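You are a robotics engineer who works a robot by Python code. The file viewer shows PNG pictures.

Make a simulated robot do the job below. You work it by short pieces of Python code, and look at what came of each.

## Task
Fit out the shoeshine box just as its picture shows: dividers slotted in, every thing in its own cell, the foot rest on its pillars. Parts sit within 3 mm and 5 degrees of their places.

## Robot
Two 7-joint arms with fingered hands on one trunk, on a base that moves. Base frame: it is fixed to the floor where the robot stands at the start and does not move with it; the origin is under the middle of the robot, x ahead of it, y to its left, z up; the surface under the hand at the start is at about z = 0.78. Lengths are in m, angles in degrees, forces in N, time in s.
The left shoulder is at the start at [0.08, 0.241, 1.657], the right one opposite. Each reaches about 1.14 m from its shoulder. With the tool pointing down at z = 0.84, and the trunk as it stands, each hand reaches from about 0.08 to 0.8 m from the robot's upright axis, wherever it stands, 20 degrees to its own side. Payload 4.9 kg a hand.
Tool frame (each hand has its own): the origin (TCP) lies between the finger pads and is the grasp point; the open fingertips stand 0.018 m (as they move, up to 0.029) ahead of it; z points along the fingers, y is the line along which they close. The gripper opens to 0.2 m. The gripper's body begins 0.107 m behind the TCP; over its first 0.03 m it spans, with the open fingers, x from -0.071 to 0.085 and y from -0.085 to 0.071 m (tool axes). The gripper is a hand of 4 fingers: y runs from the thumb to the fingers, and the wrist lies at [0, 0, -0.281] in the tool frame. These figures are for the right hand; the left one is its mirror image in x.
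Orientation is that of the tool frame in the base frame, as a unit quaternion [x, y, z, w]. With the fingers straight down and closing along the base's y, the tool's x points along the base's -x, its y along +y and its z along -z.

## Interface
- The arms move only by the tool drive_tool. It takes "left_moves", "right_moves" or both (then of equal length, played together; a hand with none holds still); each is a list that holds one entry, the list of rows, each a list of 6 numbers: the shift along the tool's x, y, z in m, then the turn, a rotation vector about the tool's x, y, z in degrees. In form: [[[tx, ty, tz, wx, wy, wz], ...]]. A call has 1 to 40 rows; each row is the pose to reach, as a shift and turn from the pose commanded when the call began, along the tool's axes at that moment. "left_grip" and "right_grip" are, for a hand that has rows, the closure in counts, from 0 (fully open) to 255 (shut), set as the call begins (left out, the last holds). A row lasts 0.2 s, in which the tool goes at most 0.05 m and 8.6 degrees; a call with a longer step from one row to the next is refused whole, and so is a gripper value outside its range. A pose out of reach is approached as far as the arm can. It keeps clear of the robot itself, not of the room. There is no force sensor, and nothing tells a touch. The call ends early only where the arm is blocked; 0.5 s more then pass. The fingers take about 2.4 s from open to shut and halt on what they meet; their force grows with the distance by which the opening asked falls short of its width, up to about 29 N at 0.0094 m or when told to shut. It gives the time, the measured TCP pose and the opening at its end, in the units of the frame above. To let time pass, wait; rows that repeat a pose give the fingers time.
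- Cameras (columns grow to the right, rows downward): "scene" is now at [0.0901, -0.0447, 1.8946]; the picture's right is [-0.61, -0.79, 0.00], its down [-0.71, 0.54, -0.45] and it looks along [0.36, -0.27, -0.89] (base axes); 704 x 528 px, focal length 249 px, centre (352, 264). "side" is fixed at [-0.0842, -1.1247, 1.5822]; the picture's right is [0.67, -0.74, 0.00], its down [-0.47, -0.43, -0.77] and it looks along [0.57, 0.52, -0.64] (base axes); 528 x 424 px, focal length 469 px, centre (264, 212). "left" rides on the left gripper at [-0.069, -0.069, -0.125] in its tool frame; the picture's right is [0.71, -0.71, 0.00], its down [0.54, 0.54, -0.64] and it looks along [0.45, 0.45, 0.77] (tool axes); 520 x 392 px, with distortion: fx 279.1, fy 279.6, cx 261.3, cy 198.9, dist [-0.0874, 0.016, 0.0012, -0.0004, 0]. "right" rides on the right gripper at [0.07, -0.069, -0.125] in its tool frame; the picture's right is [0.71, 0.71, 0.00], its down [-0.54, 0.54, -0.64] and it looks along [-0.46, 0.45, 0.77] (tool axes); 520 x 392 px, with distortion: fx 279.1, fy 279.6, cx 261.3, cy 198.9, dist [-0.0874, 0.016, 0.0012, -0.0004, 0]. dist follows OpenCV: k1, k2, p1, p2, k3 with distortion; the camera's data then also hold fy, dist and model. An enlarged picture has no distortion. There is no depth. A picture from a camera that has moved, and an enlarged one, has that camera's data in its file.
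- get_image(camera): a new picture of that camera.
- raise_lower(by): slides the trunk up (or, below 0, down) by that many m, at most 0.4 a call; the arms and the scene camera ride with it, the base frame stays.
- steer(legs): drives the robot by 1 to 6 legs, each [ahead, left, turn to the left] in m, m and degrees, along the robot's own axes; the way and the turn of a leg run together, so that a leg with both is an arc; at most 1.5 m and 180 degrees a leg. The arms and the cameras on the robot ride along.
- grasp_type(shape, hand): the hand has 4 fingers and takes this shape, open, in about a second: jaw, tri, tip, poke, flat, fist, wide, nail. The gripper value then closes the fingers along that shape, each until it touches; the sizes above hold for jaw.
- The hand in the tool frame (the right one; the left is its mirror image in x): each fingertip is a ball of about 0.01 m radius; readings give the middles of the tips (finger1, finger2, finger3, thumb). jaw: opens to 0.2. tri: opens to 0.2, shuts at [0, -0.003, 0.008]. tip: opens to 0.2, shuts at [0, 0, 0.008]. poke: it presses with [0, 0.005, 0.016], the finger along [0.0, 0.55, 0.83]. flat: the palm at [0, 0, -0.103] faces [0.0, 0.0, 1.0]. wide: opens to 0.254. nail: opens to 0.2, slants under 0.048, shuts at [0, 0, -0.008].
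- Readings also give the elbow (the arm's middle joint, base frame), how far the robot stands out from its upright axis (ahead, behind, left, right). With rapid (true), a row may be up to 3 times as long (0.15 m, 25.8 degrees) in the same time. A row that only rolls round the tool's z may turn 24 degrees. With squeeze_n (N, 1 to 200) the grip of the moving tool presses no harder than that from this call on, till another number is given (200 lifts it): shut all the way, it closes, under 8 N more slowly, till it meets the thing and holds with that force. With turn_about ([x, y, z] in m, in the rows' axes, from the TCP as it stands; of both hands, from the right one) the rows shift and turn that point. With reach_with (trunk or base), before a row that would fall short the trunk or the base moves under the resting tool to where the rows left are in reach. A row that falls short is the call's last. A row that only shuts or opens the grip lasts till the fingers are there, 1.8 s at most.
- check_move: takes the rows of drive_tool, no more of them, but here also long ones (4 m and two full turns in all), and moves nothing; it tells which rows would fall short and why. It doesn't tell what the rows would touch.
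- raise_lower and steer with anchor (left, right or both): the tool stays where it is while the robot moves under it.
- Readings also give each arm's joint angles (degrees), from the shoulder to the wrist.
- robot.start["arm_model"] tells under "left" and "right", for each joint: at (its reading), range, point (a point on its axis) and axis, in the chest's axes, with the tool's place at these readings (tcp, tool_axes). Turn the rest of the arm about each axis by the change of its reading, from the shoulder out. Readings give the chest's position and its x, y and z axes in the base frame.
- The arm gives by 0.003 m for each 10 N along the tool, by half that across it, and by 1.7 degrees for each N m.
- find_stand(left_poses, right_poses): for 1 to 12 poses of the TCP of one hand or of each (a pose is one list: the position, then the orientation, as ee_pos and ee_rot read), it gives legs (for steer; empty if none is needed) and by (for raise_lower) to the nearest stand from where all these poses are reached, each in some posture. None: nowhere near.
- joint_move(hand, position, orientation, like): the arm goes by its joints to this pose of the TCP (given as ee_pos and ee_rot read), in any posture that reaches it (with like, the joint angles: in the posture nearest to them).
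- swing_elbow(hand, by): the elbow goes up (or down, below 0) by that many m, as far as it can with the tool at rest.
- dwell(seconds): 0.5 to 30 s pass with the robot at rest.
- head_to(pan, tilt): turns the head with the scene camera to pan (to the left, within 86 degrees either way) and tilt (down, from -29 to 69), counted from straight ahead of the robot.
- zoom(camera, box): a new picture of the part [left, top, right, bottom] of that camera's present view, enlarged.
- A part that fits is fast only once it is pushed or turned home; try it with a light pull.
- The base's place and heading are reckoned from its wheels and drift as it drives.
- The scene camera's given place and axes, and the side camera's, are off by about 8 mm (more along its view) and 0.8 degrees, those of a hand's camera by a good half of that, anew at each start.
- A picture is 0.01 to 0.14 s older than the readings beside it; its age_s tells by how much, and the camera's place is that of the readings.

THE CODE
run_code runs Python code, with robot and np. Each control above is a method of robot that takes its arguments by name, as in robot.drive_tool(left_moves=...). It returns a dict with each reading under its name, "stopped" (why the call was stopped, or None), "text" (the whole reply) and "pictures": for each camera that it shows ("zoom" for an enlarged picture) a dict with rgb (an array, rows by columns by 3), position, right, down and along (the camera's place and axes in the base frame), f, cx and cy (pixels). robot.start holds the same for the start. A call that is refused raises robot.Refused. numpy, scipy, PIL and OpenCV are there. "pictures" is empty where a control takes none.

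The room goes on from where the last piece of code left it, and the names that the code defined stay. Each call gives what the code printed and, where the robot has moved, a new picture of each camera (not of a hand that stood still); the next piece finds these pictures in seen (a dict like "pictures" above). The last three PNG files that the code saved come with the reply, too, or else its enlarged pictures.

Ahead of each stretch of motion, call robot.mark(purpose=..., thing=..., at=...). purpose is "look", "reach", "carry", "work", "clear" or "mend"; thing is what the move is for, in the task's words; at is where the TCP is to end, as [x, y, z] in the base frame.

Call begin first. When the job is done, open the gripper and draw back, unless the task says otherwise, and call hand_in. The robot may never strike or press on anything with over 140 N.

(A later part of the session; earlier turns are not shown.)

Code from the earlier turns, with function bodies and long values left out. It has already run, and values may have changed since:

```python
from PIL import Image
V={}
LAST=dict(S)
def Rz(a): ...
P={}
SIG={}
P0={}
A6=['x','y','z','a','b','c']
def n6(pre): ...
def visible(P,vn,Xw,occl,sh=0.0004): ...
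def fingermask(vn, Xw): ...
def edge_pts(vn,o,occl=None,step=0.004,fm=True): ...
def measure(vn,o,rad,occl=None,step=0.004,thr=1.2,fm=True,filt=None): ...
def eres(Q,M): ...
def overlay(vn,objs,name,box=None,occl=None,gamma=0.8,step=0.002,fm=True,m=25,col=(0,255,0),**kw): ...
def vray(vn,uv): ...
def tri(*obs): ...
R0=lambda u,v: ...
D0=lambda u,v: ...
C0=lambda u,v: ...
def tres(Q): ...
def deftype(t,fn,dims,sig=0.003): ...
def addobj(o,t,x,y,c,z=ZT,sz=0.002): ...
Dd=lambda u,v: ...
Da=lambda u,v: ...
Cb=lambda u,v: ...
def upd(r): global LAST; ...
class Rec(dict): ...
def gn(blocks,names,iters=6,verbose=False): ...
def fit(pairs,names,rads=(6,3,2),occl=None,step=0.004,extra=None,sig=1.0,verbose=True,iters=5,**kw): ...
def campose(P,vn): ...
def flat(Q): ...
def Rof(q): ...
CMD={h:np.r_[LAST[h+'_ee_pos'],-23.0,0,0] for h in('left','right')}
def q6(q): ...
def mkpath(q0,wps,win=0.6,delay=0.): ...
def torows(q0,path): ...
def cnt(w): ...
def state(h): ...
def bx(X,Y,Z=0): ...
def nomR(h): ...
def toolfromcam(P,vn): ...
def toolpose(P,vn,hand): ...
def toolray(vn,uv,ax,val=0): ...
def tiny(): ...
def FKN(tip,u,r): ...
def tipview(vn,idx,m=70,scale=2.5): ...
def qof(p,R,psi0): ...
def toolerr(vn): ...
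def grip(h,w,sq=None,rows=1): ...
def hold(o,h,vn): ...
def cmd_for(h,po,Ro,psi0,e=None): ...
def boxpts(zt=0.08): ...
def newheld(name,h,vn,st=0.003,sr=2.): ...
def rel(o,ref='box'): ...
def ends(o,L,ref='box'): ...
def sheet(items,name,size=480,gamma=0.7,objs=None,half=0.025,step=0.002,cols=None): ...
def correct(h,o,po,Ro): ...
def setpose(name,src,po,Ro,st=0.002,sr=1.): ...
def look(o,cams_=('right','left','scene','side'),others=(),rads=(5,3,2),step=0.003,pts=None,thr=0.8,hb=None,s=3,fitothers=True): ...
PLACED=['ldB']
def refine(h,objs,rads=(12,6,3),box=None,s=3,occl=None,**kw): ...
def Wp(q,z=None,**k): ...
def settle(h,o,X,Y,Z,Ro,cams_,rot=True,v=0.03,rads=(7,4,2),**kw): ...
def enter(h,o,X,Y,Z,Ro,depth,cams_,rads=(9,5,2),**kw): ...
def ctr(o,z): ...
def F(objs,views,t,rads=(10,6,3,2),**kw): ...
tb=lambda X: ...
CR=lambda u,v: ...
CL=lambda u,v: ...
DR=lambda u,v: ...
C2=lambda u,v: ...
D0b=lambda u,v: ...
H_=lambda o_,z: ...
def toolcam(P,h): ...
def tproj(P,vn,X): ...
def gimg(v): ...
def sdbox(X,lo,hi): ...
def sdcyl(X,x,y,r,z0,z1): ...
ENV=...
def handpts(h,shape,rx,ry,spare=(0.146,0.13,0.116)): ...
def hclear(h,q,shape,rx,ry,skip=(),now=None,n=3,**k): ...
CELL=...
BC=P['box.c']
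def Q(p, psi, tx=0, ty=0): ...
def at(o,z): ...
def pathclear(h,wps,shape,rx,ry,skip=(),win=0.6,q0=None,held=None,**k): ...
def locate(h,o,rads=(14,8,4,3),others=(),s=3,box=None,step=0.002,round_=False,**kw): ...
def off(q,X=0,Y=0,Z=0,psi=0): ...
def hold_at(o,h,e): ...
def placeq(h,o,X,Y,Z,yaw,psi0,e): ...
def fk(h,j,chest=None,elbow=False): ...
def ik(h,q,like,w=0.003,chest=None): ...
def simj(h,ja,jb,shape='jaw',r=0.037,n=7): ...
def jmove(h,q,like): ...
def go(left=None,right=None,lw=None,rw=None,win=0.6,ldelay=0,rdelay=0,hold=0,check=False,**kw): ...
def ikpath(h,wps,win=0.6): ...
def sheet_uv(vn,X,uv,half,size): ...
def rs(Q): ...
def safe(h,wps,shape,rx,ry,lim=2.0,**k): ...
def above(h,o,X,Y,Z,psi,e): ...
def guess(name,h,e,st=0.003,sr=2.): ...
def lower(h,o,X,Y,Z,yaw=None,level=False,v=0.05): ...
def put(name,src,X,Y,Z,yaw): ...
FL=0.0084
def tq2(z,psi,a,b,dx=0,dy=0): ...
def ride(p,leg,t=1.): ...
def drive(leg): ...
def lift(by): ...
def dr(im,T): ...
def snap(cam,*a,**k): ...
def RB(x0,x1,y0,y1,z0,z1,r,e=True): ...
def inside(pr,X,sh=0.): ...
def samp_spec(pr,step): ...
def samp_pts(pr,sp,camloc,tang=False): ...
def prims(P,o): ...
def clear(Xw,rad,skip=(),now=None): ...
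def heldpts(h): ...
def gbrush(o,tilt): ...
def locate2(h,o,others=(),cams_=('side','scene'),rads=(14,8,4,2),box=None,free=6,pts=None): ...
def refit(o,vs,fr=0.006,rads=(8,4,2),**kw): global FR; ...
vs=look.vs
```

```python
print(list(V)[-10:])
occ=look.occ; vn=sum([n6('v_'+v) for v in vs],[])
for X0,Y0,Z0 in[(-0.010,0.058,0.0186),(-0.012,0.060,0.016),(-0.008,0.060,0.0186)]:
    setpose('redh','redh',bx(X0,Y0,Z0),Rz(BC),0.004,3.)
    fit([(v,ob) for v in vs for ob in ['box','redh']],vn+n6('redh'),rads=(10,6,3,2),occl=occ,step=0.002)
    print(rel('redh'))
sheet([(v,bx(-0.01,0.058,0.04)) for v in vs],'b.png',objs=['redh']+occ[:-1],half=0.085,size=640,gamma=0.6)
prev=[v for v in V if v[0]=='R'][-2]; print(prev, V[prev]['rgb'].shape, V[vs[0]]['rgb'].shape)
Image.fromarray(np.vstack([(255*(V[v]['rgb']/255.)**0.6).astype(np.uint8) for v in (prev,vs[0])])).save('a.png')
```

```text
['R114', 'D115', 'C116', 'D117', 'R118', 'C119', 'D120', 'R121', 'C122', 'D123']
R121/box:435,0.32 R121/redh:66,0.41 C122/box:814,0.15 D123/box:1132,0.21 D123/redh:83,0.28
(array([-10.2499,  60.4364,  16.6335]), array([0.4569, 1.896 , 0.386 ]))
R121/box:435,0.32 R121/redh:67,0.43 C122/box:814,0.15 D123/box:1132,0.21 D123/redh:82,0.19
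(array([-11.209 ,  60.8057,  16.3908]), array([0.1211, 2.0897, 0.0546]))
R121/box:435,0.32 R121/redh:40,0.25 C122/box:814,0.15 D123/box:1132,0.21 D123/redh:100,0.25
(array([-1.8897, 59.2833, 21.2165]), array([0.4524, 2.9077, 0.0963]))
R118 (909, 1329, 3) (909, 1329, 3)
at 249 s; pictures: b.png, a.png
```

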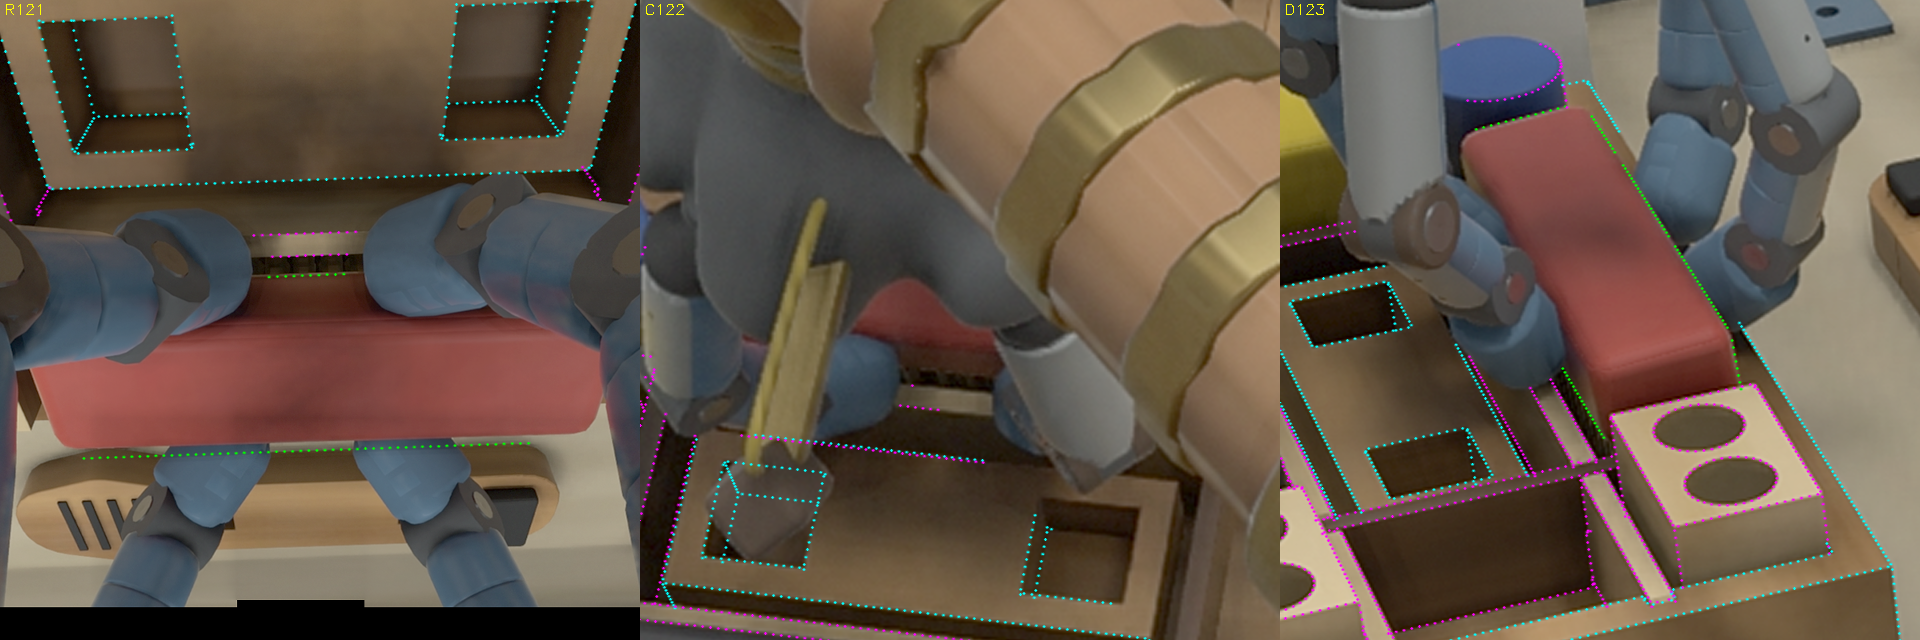

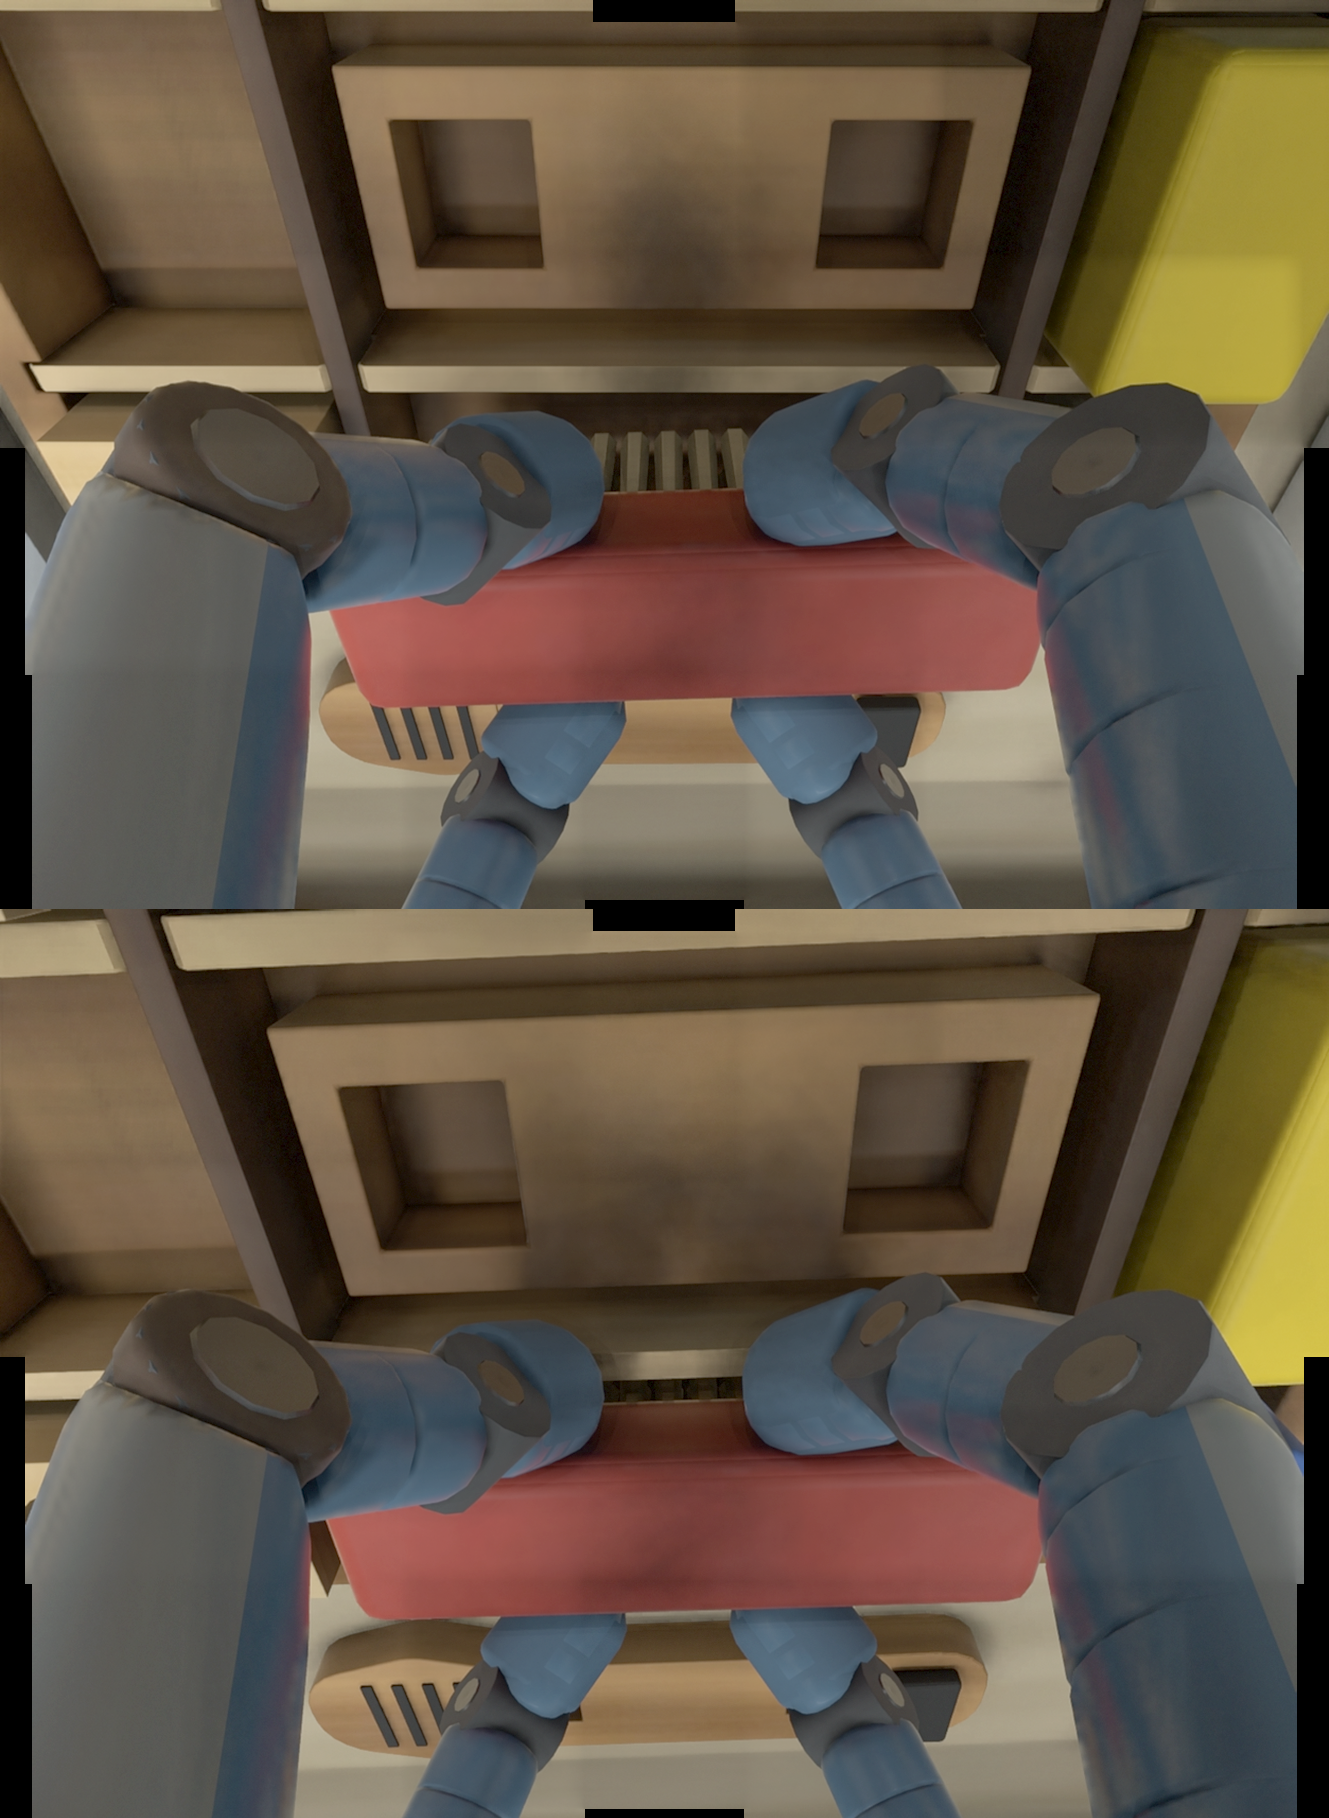

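```python
print(CELL); print(toolerr('R118')*[1000,1000,1000,1,1,1], toolerr('R121')*[1000,1000,1000,1,1,1])
p0,R0=toolfromcam(P,'R118'); p1,R1=toolfromcam(P,'R121')
po=bx(-0.0117,0.0597,0.0484); print('carried by the tool', tb(p1+R1@((po-p0)@R0)))
setpose('redh','redh',bx(-0.0105,0.060,0.016),Rz(BC),0.004,2.)
fit([(v,ob) for v in vs for ob in ['box','redh']],vn+n6('redh'),rads=(6,3,2),occl=occ,step=0.002); print(rel('redh'))
for t in LAST['right_fingertips']: print(tb(p1+R1@np.array(t)))
for o in ['ldB','sdL','sdR']: print(o,rel(o),prims(P,o)[0])
print([ (k,a,b,s) for k,a,b,s,e in prims(P,'box')][:3])
v2=snap('side',[bx(-0.04,0.03,0.03),bx(0.03,0.09,0.07),bx(-0.04,0.09,0.07),bx(0.03,0.03,0.03)],6,m=5)
sheet([(vs[2],bx(0.0,0.04,0.045)),(vs[1],bx(-0.01,0.04,0.045))],'a.png',half=0.04,size=800,gamma=0.6)
```

```text
{'blue': (-0.1082, 0.0582), 'green': (-0.1082, -0.0582), 'yellow': (-0.1082, 0), 'red': (-0.01, 0.0582), 'black': (-0.01, -0.0582), 'hold1': (0.0982, 0.0582), 'hold2': (0.0982, -0.0582), 'white': (0.0982, 0)}
[-3.3128 -1.6394 -3.3914  0.027  -0.034   0.7054] [-2.4027 -2.2385  0.6169 -0.0284 -0.3612  0.0212]
carried by the tool [-9.7 60.  15.6]
R121/box:435,0.32 R121/redh:66,0.40 C122/box:814,0.15 D123/box:1132,0.21 D123/redh:83,0.26
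(array([-10.3935,  60.3461,  16.6122]), array([0.3969, 1.7173, 0.3202]))
[-29.5  33.8  57.7]
[-28.1  84.5  60.8]
[14.9 85.8 59.7]
[16.4 33.  56.2]
ldB (array([ 0.3998, 34.2122,  8.5496]), array([ 0.0022, -0.0326,  0.0056])) ('b', array([-0.1325, -0.003 ,  0.    ]), array([0.1325, 0.003 , 0.0331]), 1, True)
sdL (array([-84.235 ,   0.4582,   8.4285]), array([90.052 ,  0.0102,  0.0273])) ('b', array([-0.0825, -0.0029,  0.    ]), array([0.0825, 0.0029, 0.0331]), 1, True)
sdR (array([64.322 , -0.0372,  8.5431]), array([90.0704, -0.1002, -0.1219])) ('b', array([-0.0825, -0.0029,  0.    ]), array([0.0825, 0.0029, 0.0331]), 1, True)
[('b', array([-0.1406, -0.0907,  0.    ]), array([0.1406, 0.0907, 0.0416]), 1), ('b', array([-0.1289, -0.079 ,  0.0081]), array([0.1289, 0.079 , 0.0416]), -1), ('b', array([-0.0874, -0.0835,  0.0081]), array([-0.0805, -0.079 ,  0.0416]), -1)]
at 249 s; pictures: a.png
```

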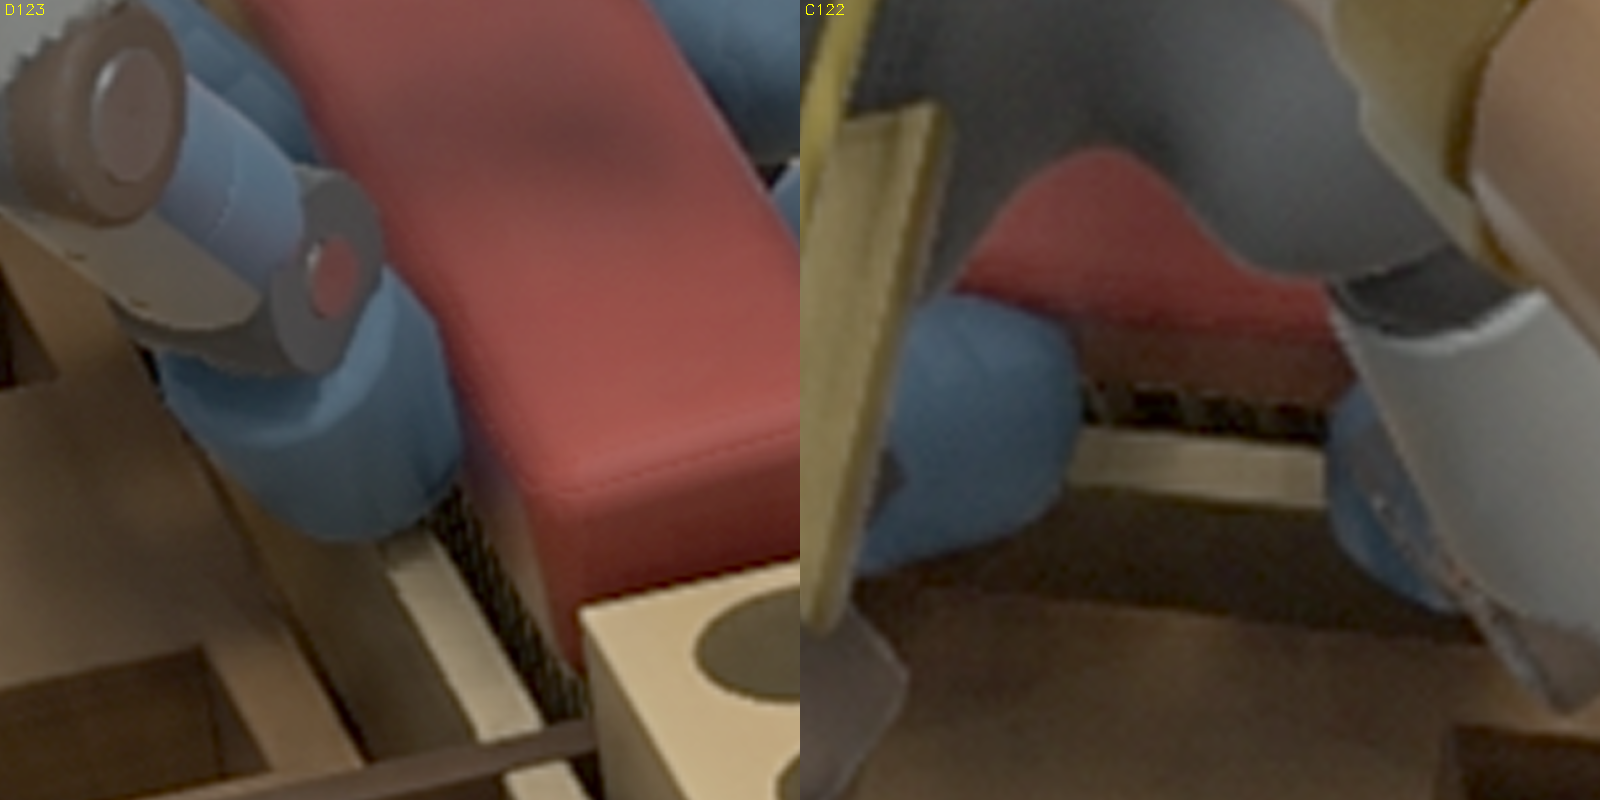

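```python
robot.mark(purpose='mend',thing='red brush',at=[round(float(x),3) for x in bx(-0.010,0.058,0.064)])
c=CMD['right'].copy()
go(right=[(off(c,0,-0.5,3.5),0.012),(off(c,0,-2.0,3.5),0.006),(off(c,0,-2.0,-0.5),0.012)],win=0.2)
setpose('redh','redh',bx(-0.0100,0.0582,0.0116),Rz(BC))
vs=look('redh',cams_=('right','scene','side'),others=PLACED,rads=(10,6,3,2),hb=[60,0,460,280],step=0.002,fitothers=False)
print(toolerr(vs[0])*[1000,1000,1000,1,1,1]); p1,R1=toolfromcam(P,vs[0]); print('carried',tb(p1+R1@((po-p0)@R0)))
sheet([(v,bx(-0.01,0.058,0.04)) for v in vs],'a.png',objs=['redh','box','ldB'],half=0.07,size=600)
```

```text
right t 251.1 cmd [  0.7064  -0.0135   0.8456 -70.6388  -0.6768  -3.2867] err mm [-3.2 -0.3 -0.1] deg [-0.08  0.45  0.26] w 0.0548 j [-42.7, 25.6, -1.8, 58.3, -1.0, -81.3, 3.3]
R125/box:436,0.32 R125/redh:66,0.33 C126/box:820,0.14 C126/redh:1,0.53 D127/box:1129,0.21 D127/redh:81,0.34
redh (array([-10.6983,  56.7513,  13.0617]), array([0.4262, 0.0848, 0.7716])) sd [np.float64(0.67), np.float64(0.44), np.float64(0.21), np.float64(0.32), np.float64(0.68), np.float64(0.15)]
[-3.4192 -2.4476 -1.6475  0.0244  0.1707  0.6135]
carried [-9.3 56.5 12.8]
at 251 s; pictures: scene, side, a.png
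```

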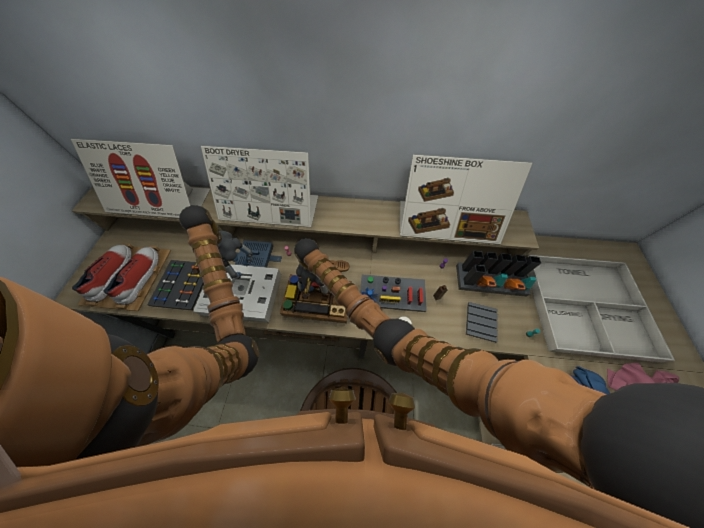

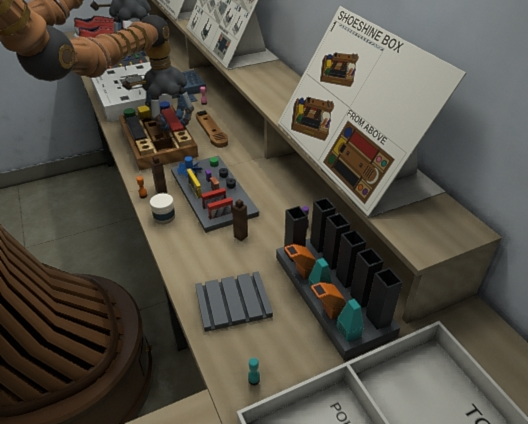

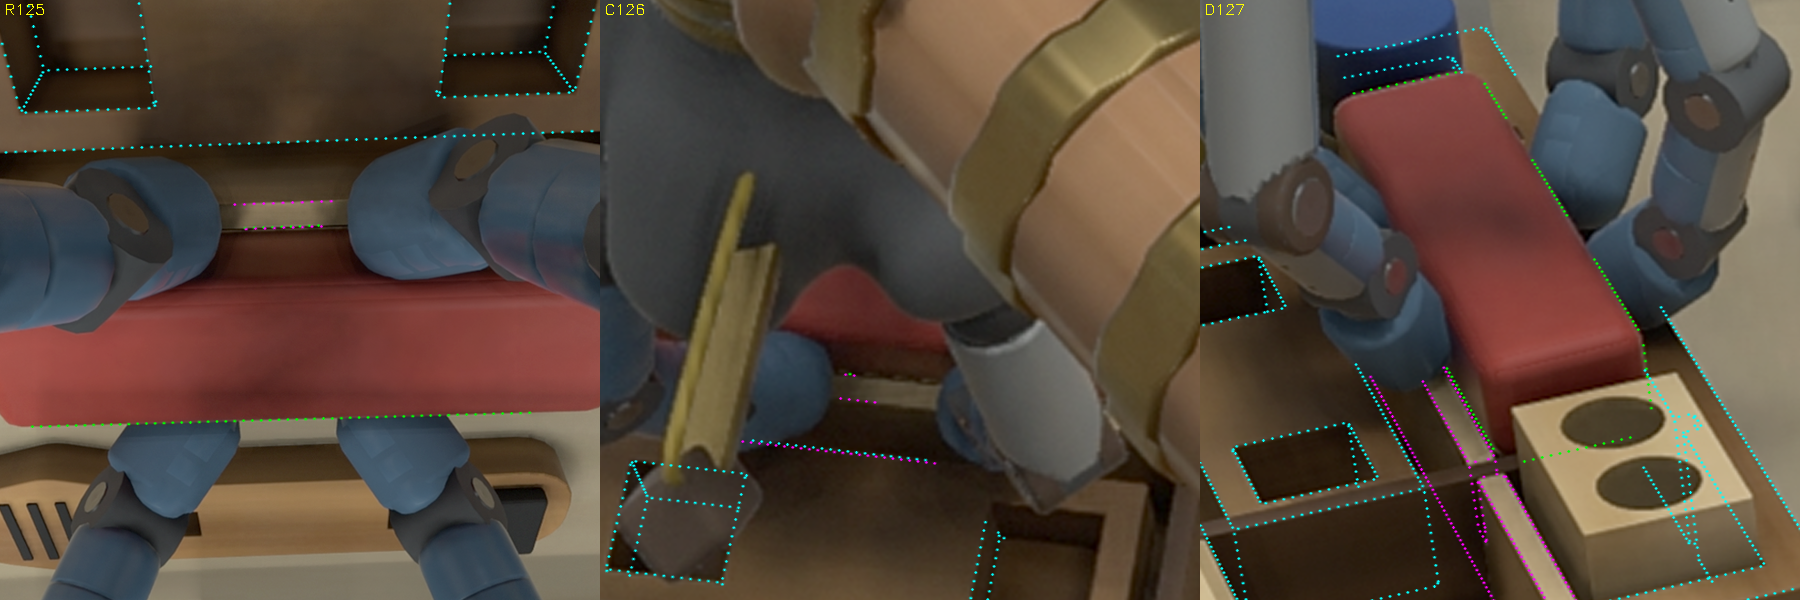

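```python
robot.mark(purpose='clear',thing='red brush',at=[round(float(x),3) for x in CMD['right'][:3]])
grip('right',0.074); put('redP','red',-0.010,0.058,FL,BC)
vs=look('redP',cams_=('right','scene','side'),others=PLACED[:-1],rads=(10,6,3,2),hb=[60,0,460,280],step=0.002,fitothers=False)
sheet([(v,bx(-0.01,0.058,0.04)) for v in vs],'a.png',objs=['redP','box','ldB'],half=0.08,size=600)
print(ENV); print(prims(P,'holdB')); print(prims(P,'pink')); print(rel('pink'),rel('purple'),rel('holdB'),rel('holdF'))
```

```text
grip t 252.6 0.0738 [[0.044, -0.0003, 0.007], [0.0008, 0.0458, 0.0085], [-0.0465, 0.0, 0.008], [0.0009, -0.0475, 0.0075]]
R128/box:373,0.34 R128/redP:65,0.27 C129/box:813,0.14 D130/box:1088,0.21 D130/redP:100,0.79
redP (array([-8.3213, 55.8694, 10.6431]), array([ 0.7954, -0.9652, -0.2155])) sd [np.float64(0.45), np.float64(0.2), np.float64(0.15), np.float64(0.29), np.float64(0.63), np.float64(0.18)]
{'table': (-1500, 1500, -135, 500, -50, -1), 'shelf': (-1100, 914, 254, 480, 155, 169), 'panel': (899, 914, 270, 480, 0, 156), 'supp1': (226, 240, 270, 480, 0, 156), 'supp2': (-512, -496, 270, 480, 0, 156), 'wall': (-1500, 2000, 459, 600, 0, 1500), 'bin': (953, 1400, -130, 298, 0, 48), 'tube0': (642, 682, 123, 160, 0, 155), 'tubes': (643, 914, 188, 227, 0, 155), 'ttray': (625, 928, 105, 240, 0, 28), 'nozz': (700, 905, 108, 160, 0, 117), 'dryer': (-500, -186, -122, 107, 0, 60), 'cover': (-410, -255, 115, 258, 0, 37), 'gtray': (183, 474, -13, 140, 0, 16), 'fanb': (185, 268, -5, 78, 0, 38), 'fan': (214, 236, 23, 45, 0, 59), 'yfin': (268, 360, 10, 28, 0, 55), 'redf': (385, 450, 15, 82, 0, 56), 'small': (210, 365, 45, 125, 0, 42), 'rack': (622, 780, -120, 62, 0, 13)}
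[('b', array([-0.029 , -0.0189,  0.    ]), array([0.029 , 0.0189, 0.0492]), 1, True), ('c', array([-0.014 ,  0.    ,  0.0114]), array([0.02  , 0.0492]), -1, 't'), ('c', array([0.014 , 0.    , 0.0114]), array([0.02  , 0.0492]), -1, 't')]
[('c', array([0.    , 0.    , 0.0108]), array([0.   , 0.022]), 1, 'sb'), ('c', array([0.    , 0.    , 0.0055]), array([0.022, 0.044]), 1, ''), ('c', array([0.    , 0.    , 0.0087]), array([0.046 , 0.0601]), 1, 'st')]
(array([-185.5382,  217.4213,   -1.0559]), array([116.7817,   0.0007,   0.0104])) (array([555.2036, 236.755 ,  -0.6226]), array([108.9675,   0.001 ,   0.0098])) (array([97.6924, 59.9943,  8.599 ]), array([-0.0846,  0.3677,  0.1161])) (array([ 99.3605, -57.1969,   8.6284]), array([0.222 , 0.0715, 0.3438]))
at 253 s; pictures: scene, right, side, a.png
```

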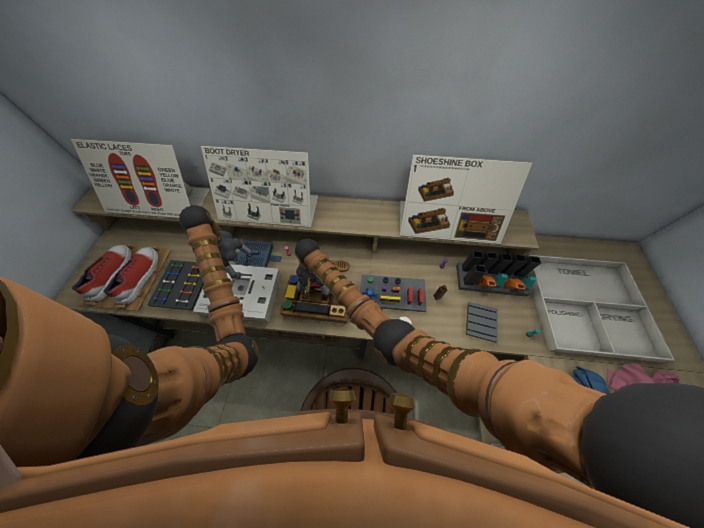

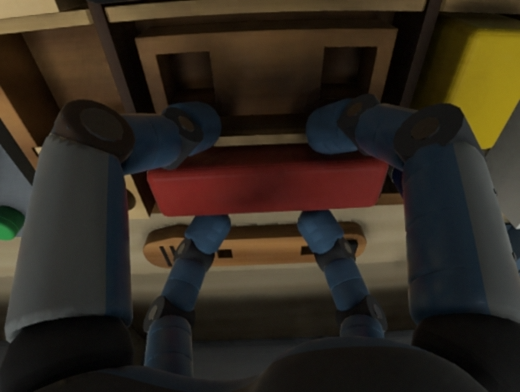

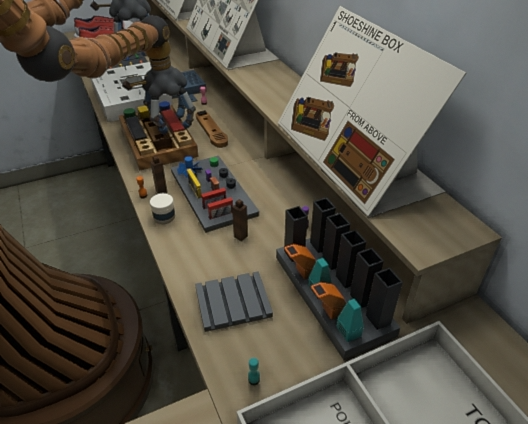

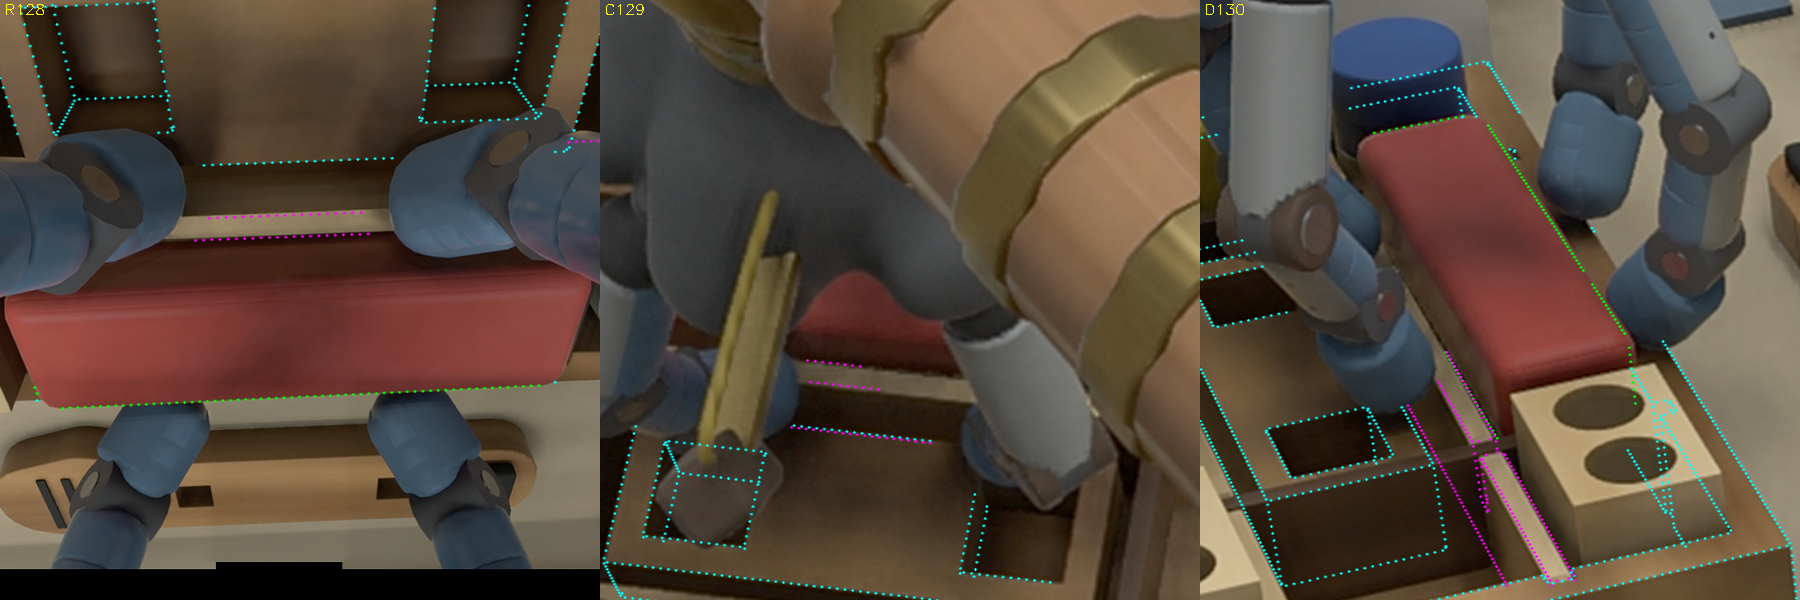

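```python
def knobq(o,psi,tx,zk=0.0525,ty=0):
    q=Q(at(o,zk),psi,tx,ty); q[:3]-=Rof(q)[:,2]*0.0075; return q
def back(q,d):
    q=q.copy(); q[:3]-=Rof(q)[:,2]*d/1000; return q
for h,o,psi in(('right','purple',-68.9),('left','pink',-158.9)):
    for tx in(16,20,24,28):
        q=knobq(o,psi,tx)
        print(h,tx,hclear(h,q,'jaw',0.0185,0.0185,skip=[o]),hclear(h,q,'jaw',0.027,0.027,skip=[o]),[hclear(h,back(q,d),'jaw',0.027,0.027,skip=[o],n=1) for d in(20,40,60)])
sheet([(snap('scene',[at('pink',-0.01),at('pink',0.07)],6,m=12),at('pink',0.03)),(snap('side',[at('pink',-0.01),at('pink',0.07)],6,m=12),at('pink',0.03)),(snap('side',[at('teal',-0.01),at('teal',0.07)],6,m=12),at('teal',0.03)),(snap('scene',[at('purple',-0.01),at('purple',0.07)],6,m=12),at('purple',0.03))],'a.png',half=0.045,size=450)
```

```text
right 16 [(np.float64(6.8), 'shelf'), (np.float64(15.6), 'card0'), (np.float64(29.3), 'tube0')] [(np.float64(4.9), 'shelf'), (np.float64(14.4), 'card0'), (np.float64(26.0), 'tube0')] [[(np.float64(2.4), 'shelf')], [(np.float64(-1.2), 'shelf')], [(np.float64(4.5), 'shelf')]]
right 20 [(np.float64(11.9), 'shelf'), (np.float64(21.6), 'card0'), (np.float64(27.4), 'pil2')] [(np.float64(10.2), 'shelf'), (np.float64(20.5), 'card0'), (np.float64(25.7), 'tube0')] [[(np.float64(7.0), 'shelf')], [(np.float64(5.8), 'shelf')], [(np.float64(12.9), 'shelf')]]
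right 24 [(np.float64(17.6), 'shelf'), (np.float64(17.8), 'pil2'), (np.float64(26.8), 'tube0')] [(np.float64(15.5), 'shelf'), (np.float64(17.8), 'pil2'), (np.float64(25.6), 'tube0')] [[(np.float64(12.6), 'shelf')], [(np.float64(13.0), 'shelf')], [(np.float64(21.3), 'shelf')]]
right 28 [(np.float64(9.0), 'pil2'), (np.float64(22.4), 'shelf'), (np.float64(26.3), 'tube0')] [(np.float64(9.0), 'pil2'), (np.float64(20.1), 'shelf'), (np.float64(25.6), 'tube0')] [[(np.float64(16.9), 'shelf')], [(np.float64(20.2), 'shelf')], [(np.float64(26.2), 'tube0')]]
left 16 [(np.float64(9.0), 'shelf'), (np.float64(17.9), 'card1'), (np.float64(38.4), 'table')] [(np.float64(7.2), 'shelf'), (np.float64(16.7), 'card1'), (np.float64(36.8), 'table')] [[(np.float64(4.4), 'shelf')], [(np.float64(1.5), 'shelf')], [(np.float64(7.2), 'shelf')]]
left 20 [(np.float64(14.3), 'shelf'), (np.float64(24.1), 'card1'), (np.float64(37.6), 'table')] [(np.float64(12.7), 'shelf'), (np.float64(22.9), 'card1'), (np.float64(35.5), 'table')] [[(np.float64(9.3), 'shelf')], [(np.float64(8.6), 'shelf')], [(np.float64(15.7), 'shelf')]]
left 24 [(np.float64(20.0), 'shelf'), (np.float64(30.3), 'card1'), (np.float64(36.8), 'table')] [(np.float64(17.6), 'shelf'), (np.float64(28.5), 'card1'), (np.float64(34.3), 'table')] [[(np.float64(14.7), 'shelf')], [(np.float64(15.8), 'shelf')], [(np.float64(24.1), 'shelf')]]
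left 28 [(np.float64(24.6), 'shelf'), (np.float64(35.8), 'card1'), (np.float64(35.9), 'table')] [(np.float64(22.4), 'shelf'), (np.float64(33.1), 'table'), (np.float64(34.0), 'card1')] [[(np.float64(19.1), 'shelf')], [(np.float64(22.9), 'shelf')], [(np.float64(31.8), 'shelf')]]
at 253 s; pictures: a.png
```

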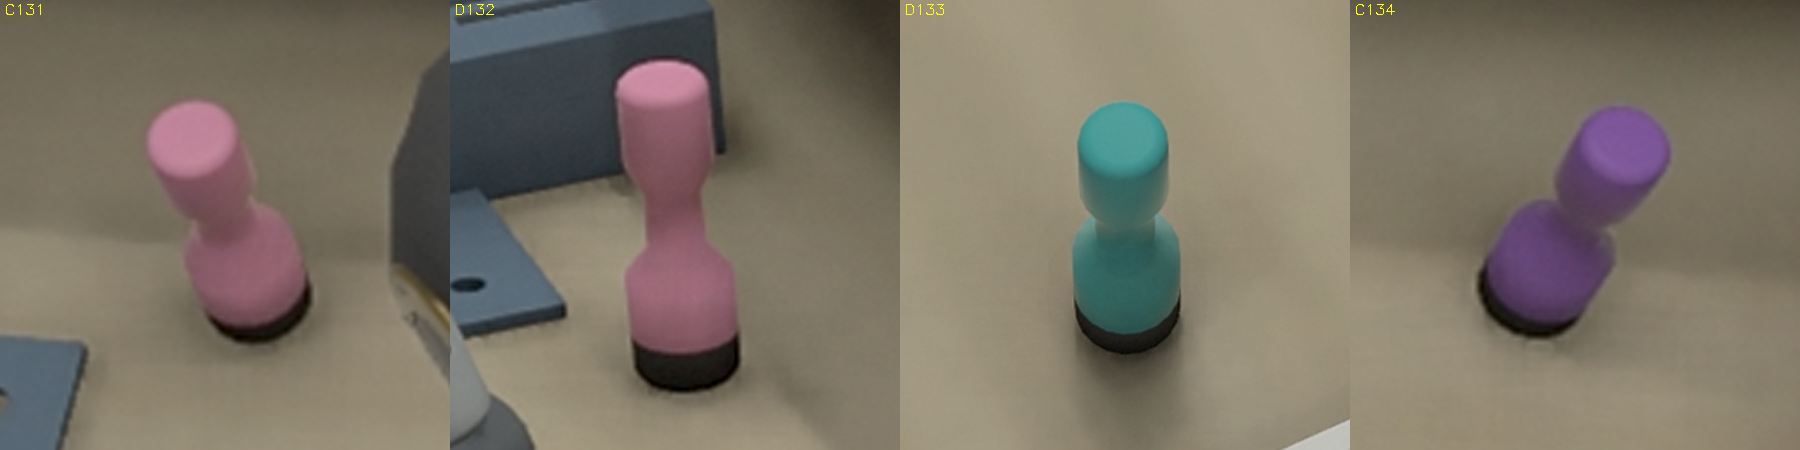

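```python
eR=np.array([-0.0033,-0.0018,-0.003,0,0,0]); eL=np.array([-0.001,-0.001,0,0,0,0])
gR=knobq('purple',-68.9,23); gL=knobq('pink',-158.9,23)
hR=off(gR,0,-30,42); hL=off(gL,0,-30,42)
c=CMD['right']
wR=[(off(c,0,0,55),0.14),(Q(bx(0.200,0.130,0.150),-69,12),0.24),(Q(bx(0.470,0.190,0.130),-68.9,23),0.24),(hR-eR,0.18)]
wL=[(Q(bx(-0.215,0.150,0.140),-160,23),0.13),(hL-eL,0.10)]
print(pathclear('right',wR,'jaw',0.047,0.047)); print(pathclear('right',wR[1:],'jaw',0.047,0.047,q0=wR[0][0])); print(pathclear('left',wL,'jaw',0.036,0.036))
for r in(0.030,0.033,0.036):
    print(r,pathclear('right',[(gR,0.05)],'jaw',r,r,q0=hR),pathclear('left',[(gL,0.05)],'jaw',r,r,q0=hL))
ikpath('right',wR+[(gR,0.05)]); ikpath('left',wL+[(gL,0.05)])
tiny()
```

```text
(18, [(2.0, 'redP', 0), (8.2, 'ldB', 0), (9.9, 'box', 0), (17.3, 'shelf', 17)])
(16, [(17.3, 'shelf', 15), (22.4, 'card0', 15), (22.4, 'tube0', 15), (24.1, 'tubes', 15)])
(13, [(25.5, 'shelf', 12), (29.9, 'card1', 12), (36.8, 'pink', 12), (48.2, 'dryer', 12)])
0.03 (9, [(8.4, 'purple', 5), (13.4, 'shelf', 6), (20.2, 'pil2', 8), (23.9, 'tubes', 3)]) (9, [(8.6, 'pink', 5), (15.6, 'shelf', 7), (26.6, 'card1', 8), (33.8, 'table', 8)])
0.033 (9, [(11.4, 'purple', 5), (12.6, 'shelf', 6), (20.2, 'pil2', 8), (22.8, 'tubes', 3)]) (9, [(11.6, 'pink', 5), (14.8, 'shelf', 7), (25.9, 'card1', 8), (33.0, 'table', 8)])
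0.036 (9, [(11.7, 'shelf', 6), (14.3, 'purple', 5), (20.2, 'pil2', 8), (21.7, 'tubes', 3)]) (9, [(13.9, 'shelf', 7), (14.6, 'pink', 5), (25.3, 'card1', 8), (32.0, 'cover', 8)])
ik right err 0.0 min [-42.   4.  -2.  61.  -6. -91. -62.] max [ -3.  26.  22.  95.   3. -64.   3.]
ik left err 0.0 min [  22.    6.  -11.   72.    2. -105.  -88.] max [ 34.  14.  -6.  96.   8. -63. -61.]
at 253 s; pictures: z.png
```

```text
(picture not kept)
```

```python
robot.mark(purpose='reach',thing='purple and pink daubers',at=[round(float(x),3) for x in gR[:3]])
go(right=wR,left=wL,ldelay=0.8)
vR,eR1=locate('right','purple',round_=True,others=['pil2'] ,box=[110,10,410,260])
vL,eL1=locate('left','pink',round_=True,others=[],box=[110,10,410,260])
sheet([(vR,at('purple',0.03))],'a.png',objs=['purple'],half=0.05,size=600); sheet([(vL,at('pink',0.03))],'b.png',objs=['pink'],half=0.05,size=600)
```

```text
left t 257.4 cmd [   0.8946    0.0962    0.8825 -158.9      -9.3146  -21.0295] err mm [-2.4  3.1  0.6] deg [ 0.13 -0.05 -0.15] w 0.0522 j [24.0, 8.2, -9.5, 85.3, 8.1, -71.1, -62.9]
right t 257.4 cmd [  0.6146  -0.5881   0.8855 -68.9     -9.3146 -21.0295] err mm [ 1.  -1.4 -2.2] deg [-0.02  0.57  0.21] w 0.0739 j [-2.2, 7.3, 17.6, 86.9, 2.9, -71.7, -58.9]
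R135/purple:80,0.47
R135 moved [-0.4  1.5  0.3  0.   0.   0. ] tool err [-1.38 -0.69 -2.1  -0.1   0.02  0.57]
L136/pink:81,0.49
L136 moved [-0.7 -0.8  0.2  0.   0.   0. ] tool err [-1.9  -0.95 -0.25 -0.29  0.02 -0.01]
at 257 s; pictures: scene, right, left, side, a.png, b.png
```

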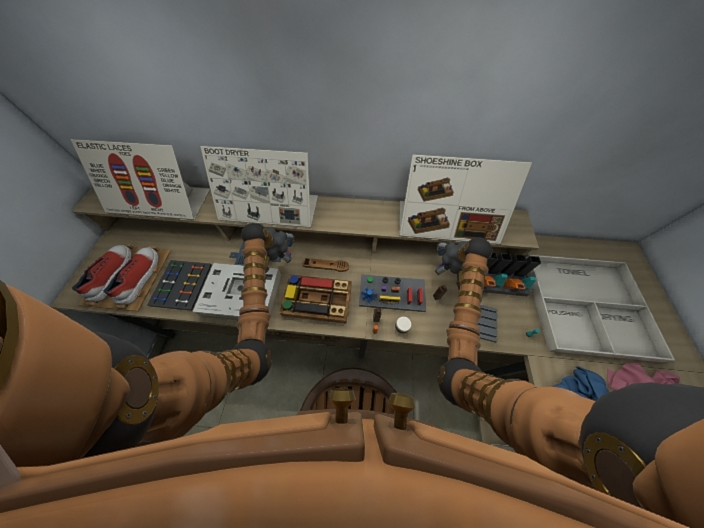

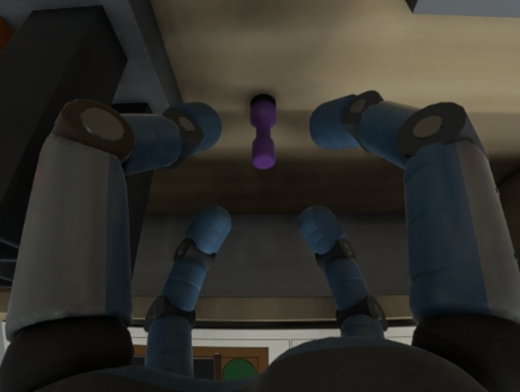

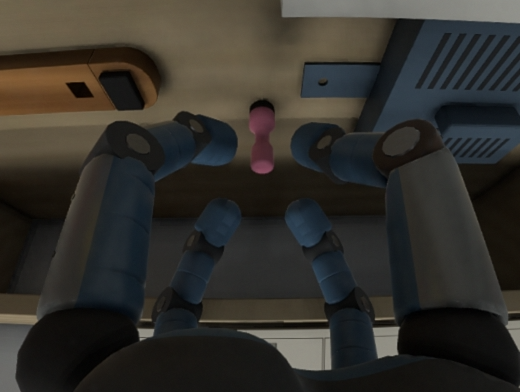

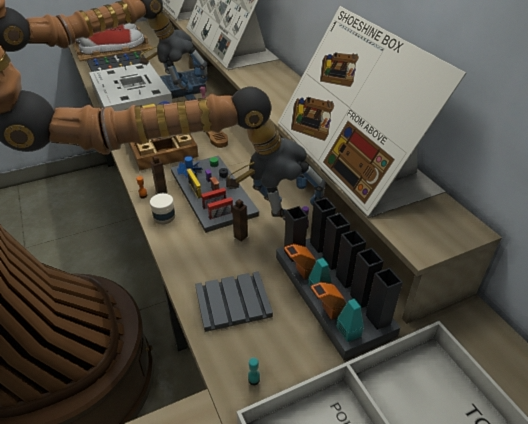

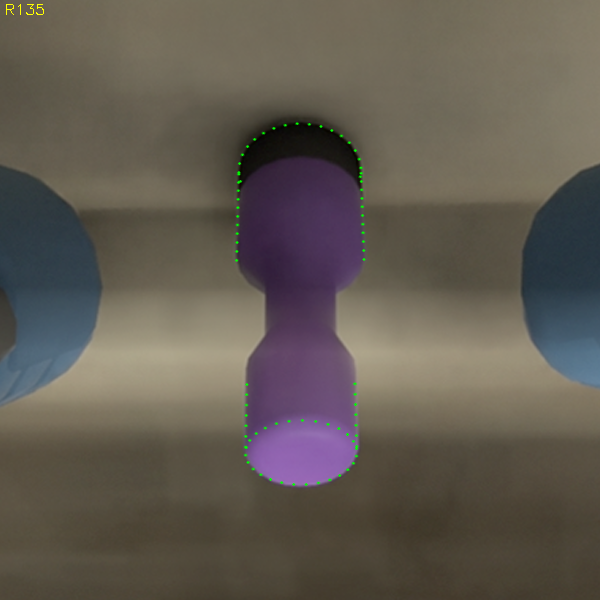

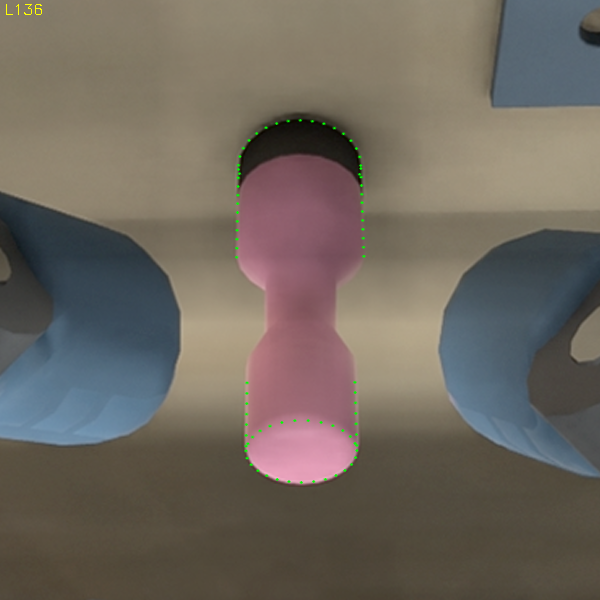

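```python
vs=look(None,cams_=('scene',),others=PLACED)
vC=vs[0]; occ=look.occ
setpose('redP','redP',bx(-0.0095,0.057,FL),Rz(BC))
for o in('redP','blackP'):
    for k,sg in zip(A6,(0.003,0.003,0.0002,0.05,0.05,2.)): P0[o+'.'+k]=P[o+'.'+k]; SIG[o+'.'+k]=sg
    fit([(vC,'box'),(vC,o)],n6('v_'+vC)+n6(o),rads=(7,4,2),occl=occ,step=0.002); print(o,rel(o))
sheet([(vC,bx(0,0,0.04))],'a.png',objs=['redP','blackP']+[o for o in occ if o not in('redP','blackP')],half=0.16,size=1300)
vr=snap('scene',[bx(-0.12,0.14,0),bx(0.13,0.21,0.03),bx(-0.12,0.21,0.03),bx(0.13,0.14,0)],6,m=5)
vl=snap('left',box=[0,0,200,160],s=5)
crop_=lambda v:Image.fromarray((255*(V[v]['rgb']/255.)**0.7).astype(np.uint8))
crop_(vr).save('b.png'); crop_(vl).save('c.png'); print(prims(P,'rest'),rel('rest'),vr,vl)
```

```text
C137/box:1477,0.19 C137/redP:156,0.32
redP (array([-9.0656, 58.1482,  8.4249]), array([0.8331, 0.0015, 0.0113]))
C137/box:1476,0.19 C137/blackP:170,0.33
blackP (array([ -9.201 , -58.9534,   8.7948]), array([ 0.4852, -0.5898,  0.9484]))
[('b', array([-0.04 , -0.022,  0.   ]), array([0.052, 0.022, 0.016]), 1, True), ('b', array([-0.1  , -0.012,  0.   ]), array([0.125 , 0.012 , 0.0155]), 1, False), ('b', array([-0.088 , -0.0215,  0.    ]), array([0.05  , 0.0215, 0.0155]), 1, False), ('b', array([ 0.055, -0.027,  0.   ]), array([0.11  , 0.027 , 0.0155]), 1, False), ('b', array([-0.0493, -0.0073,  0.    ]), array([-0.0348,  0.0073,  0.016 ]), -1, True), ('b', array([ 0.0348, -0.0073,  0.    ]), array([0.0493, 0.0073, 0.016 ]), -1, True)] (array([ -6.3002, 177.5   ,  -0.9964]), array([0.9   , 0.0008, 0.01  ])) C138 L139
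at 257 s; pictures: a.png, b.png, c.png
```

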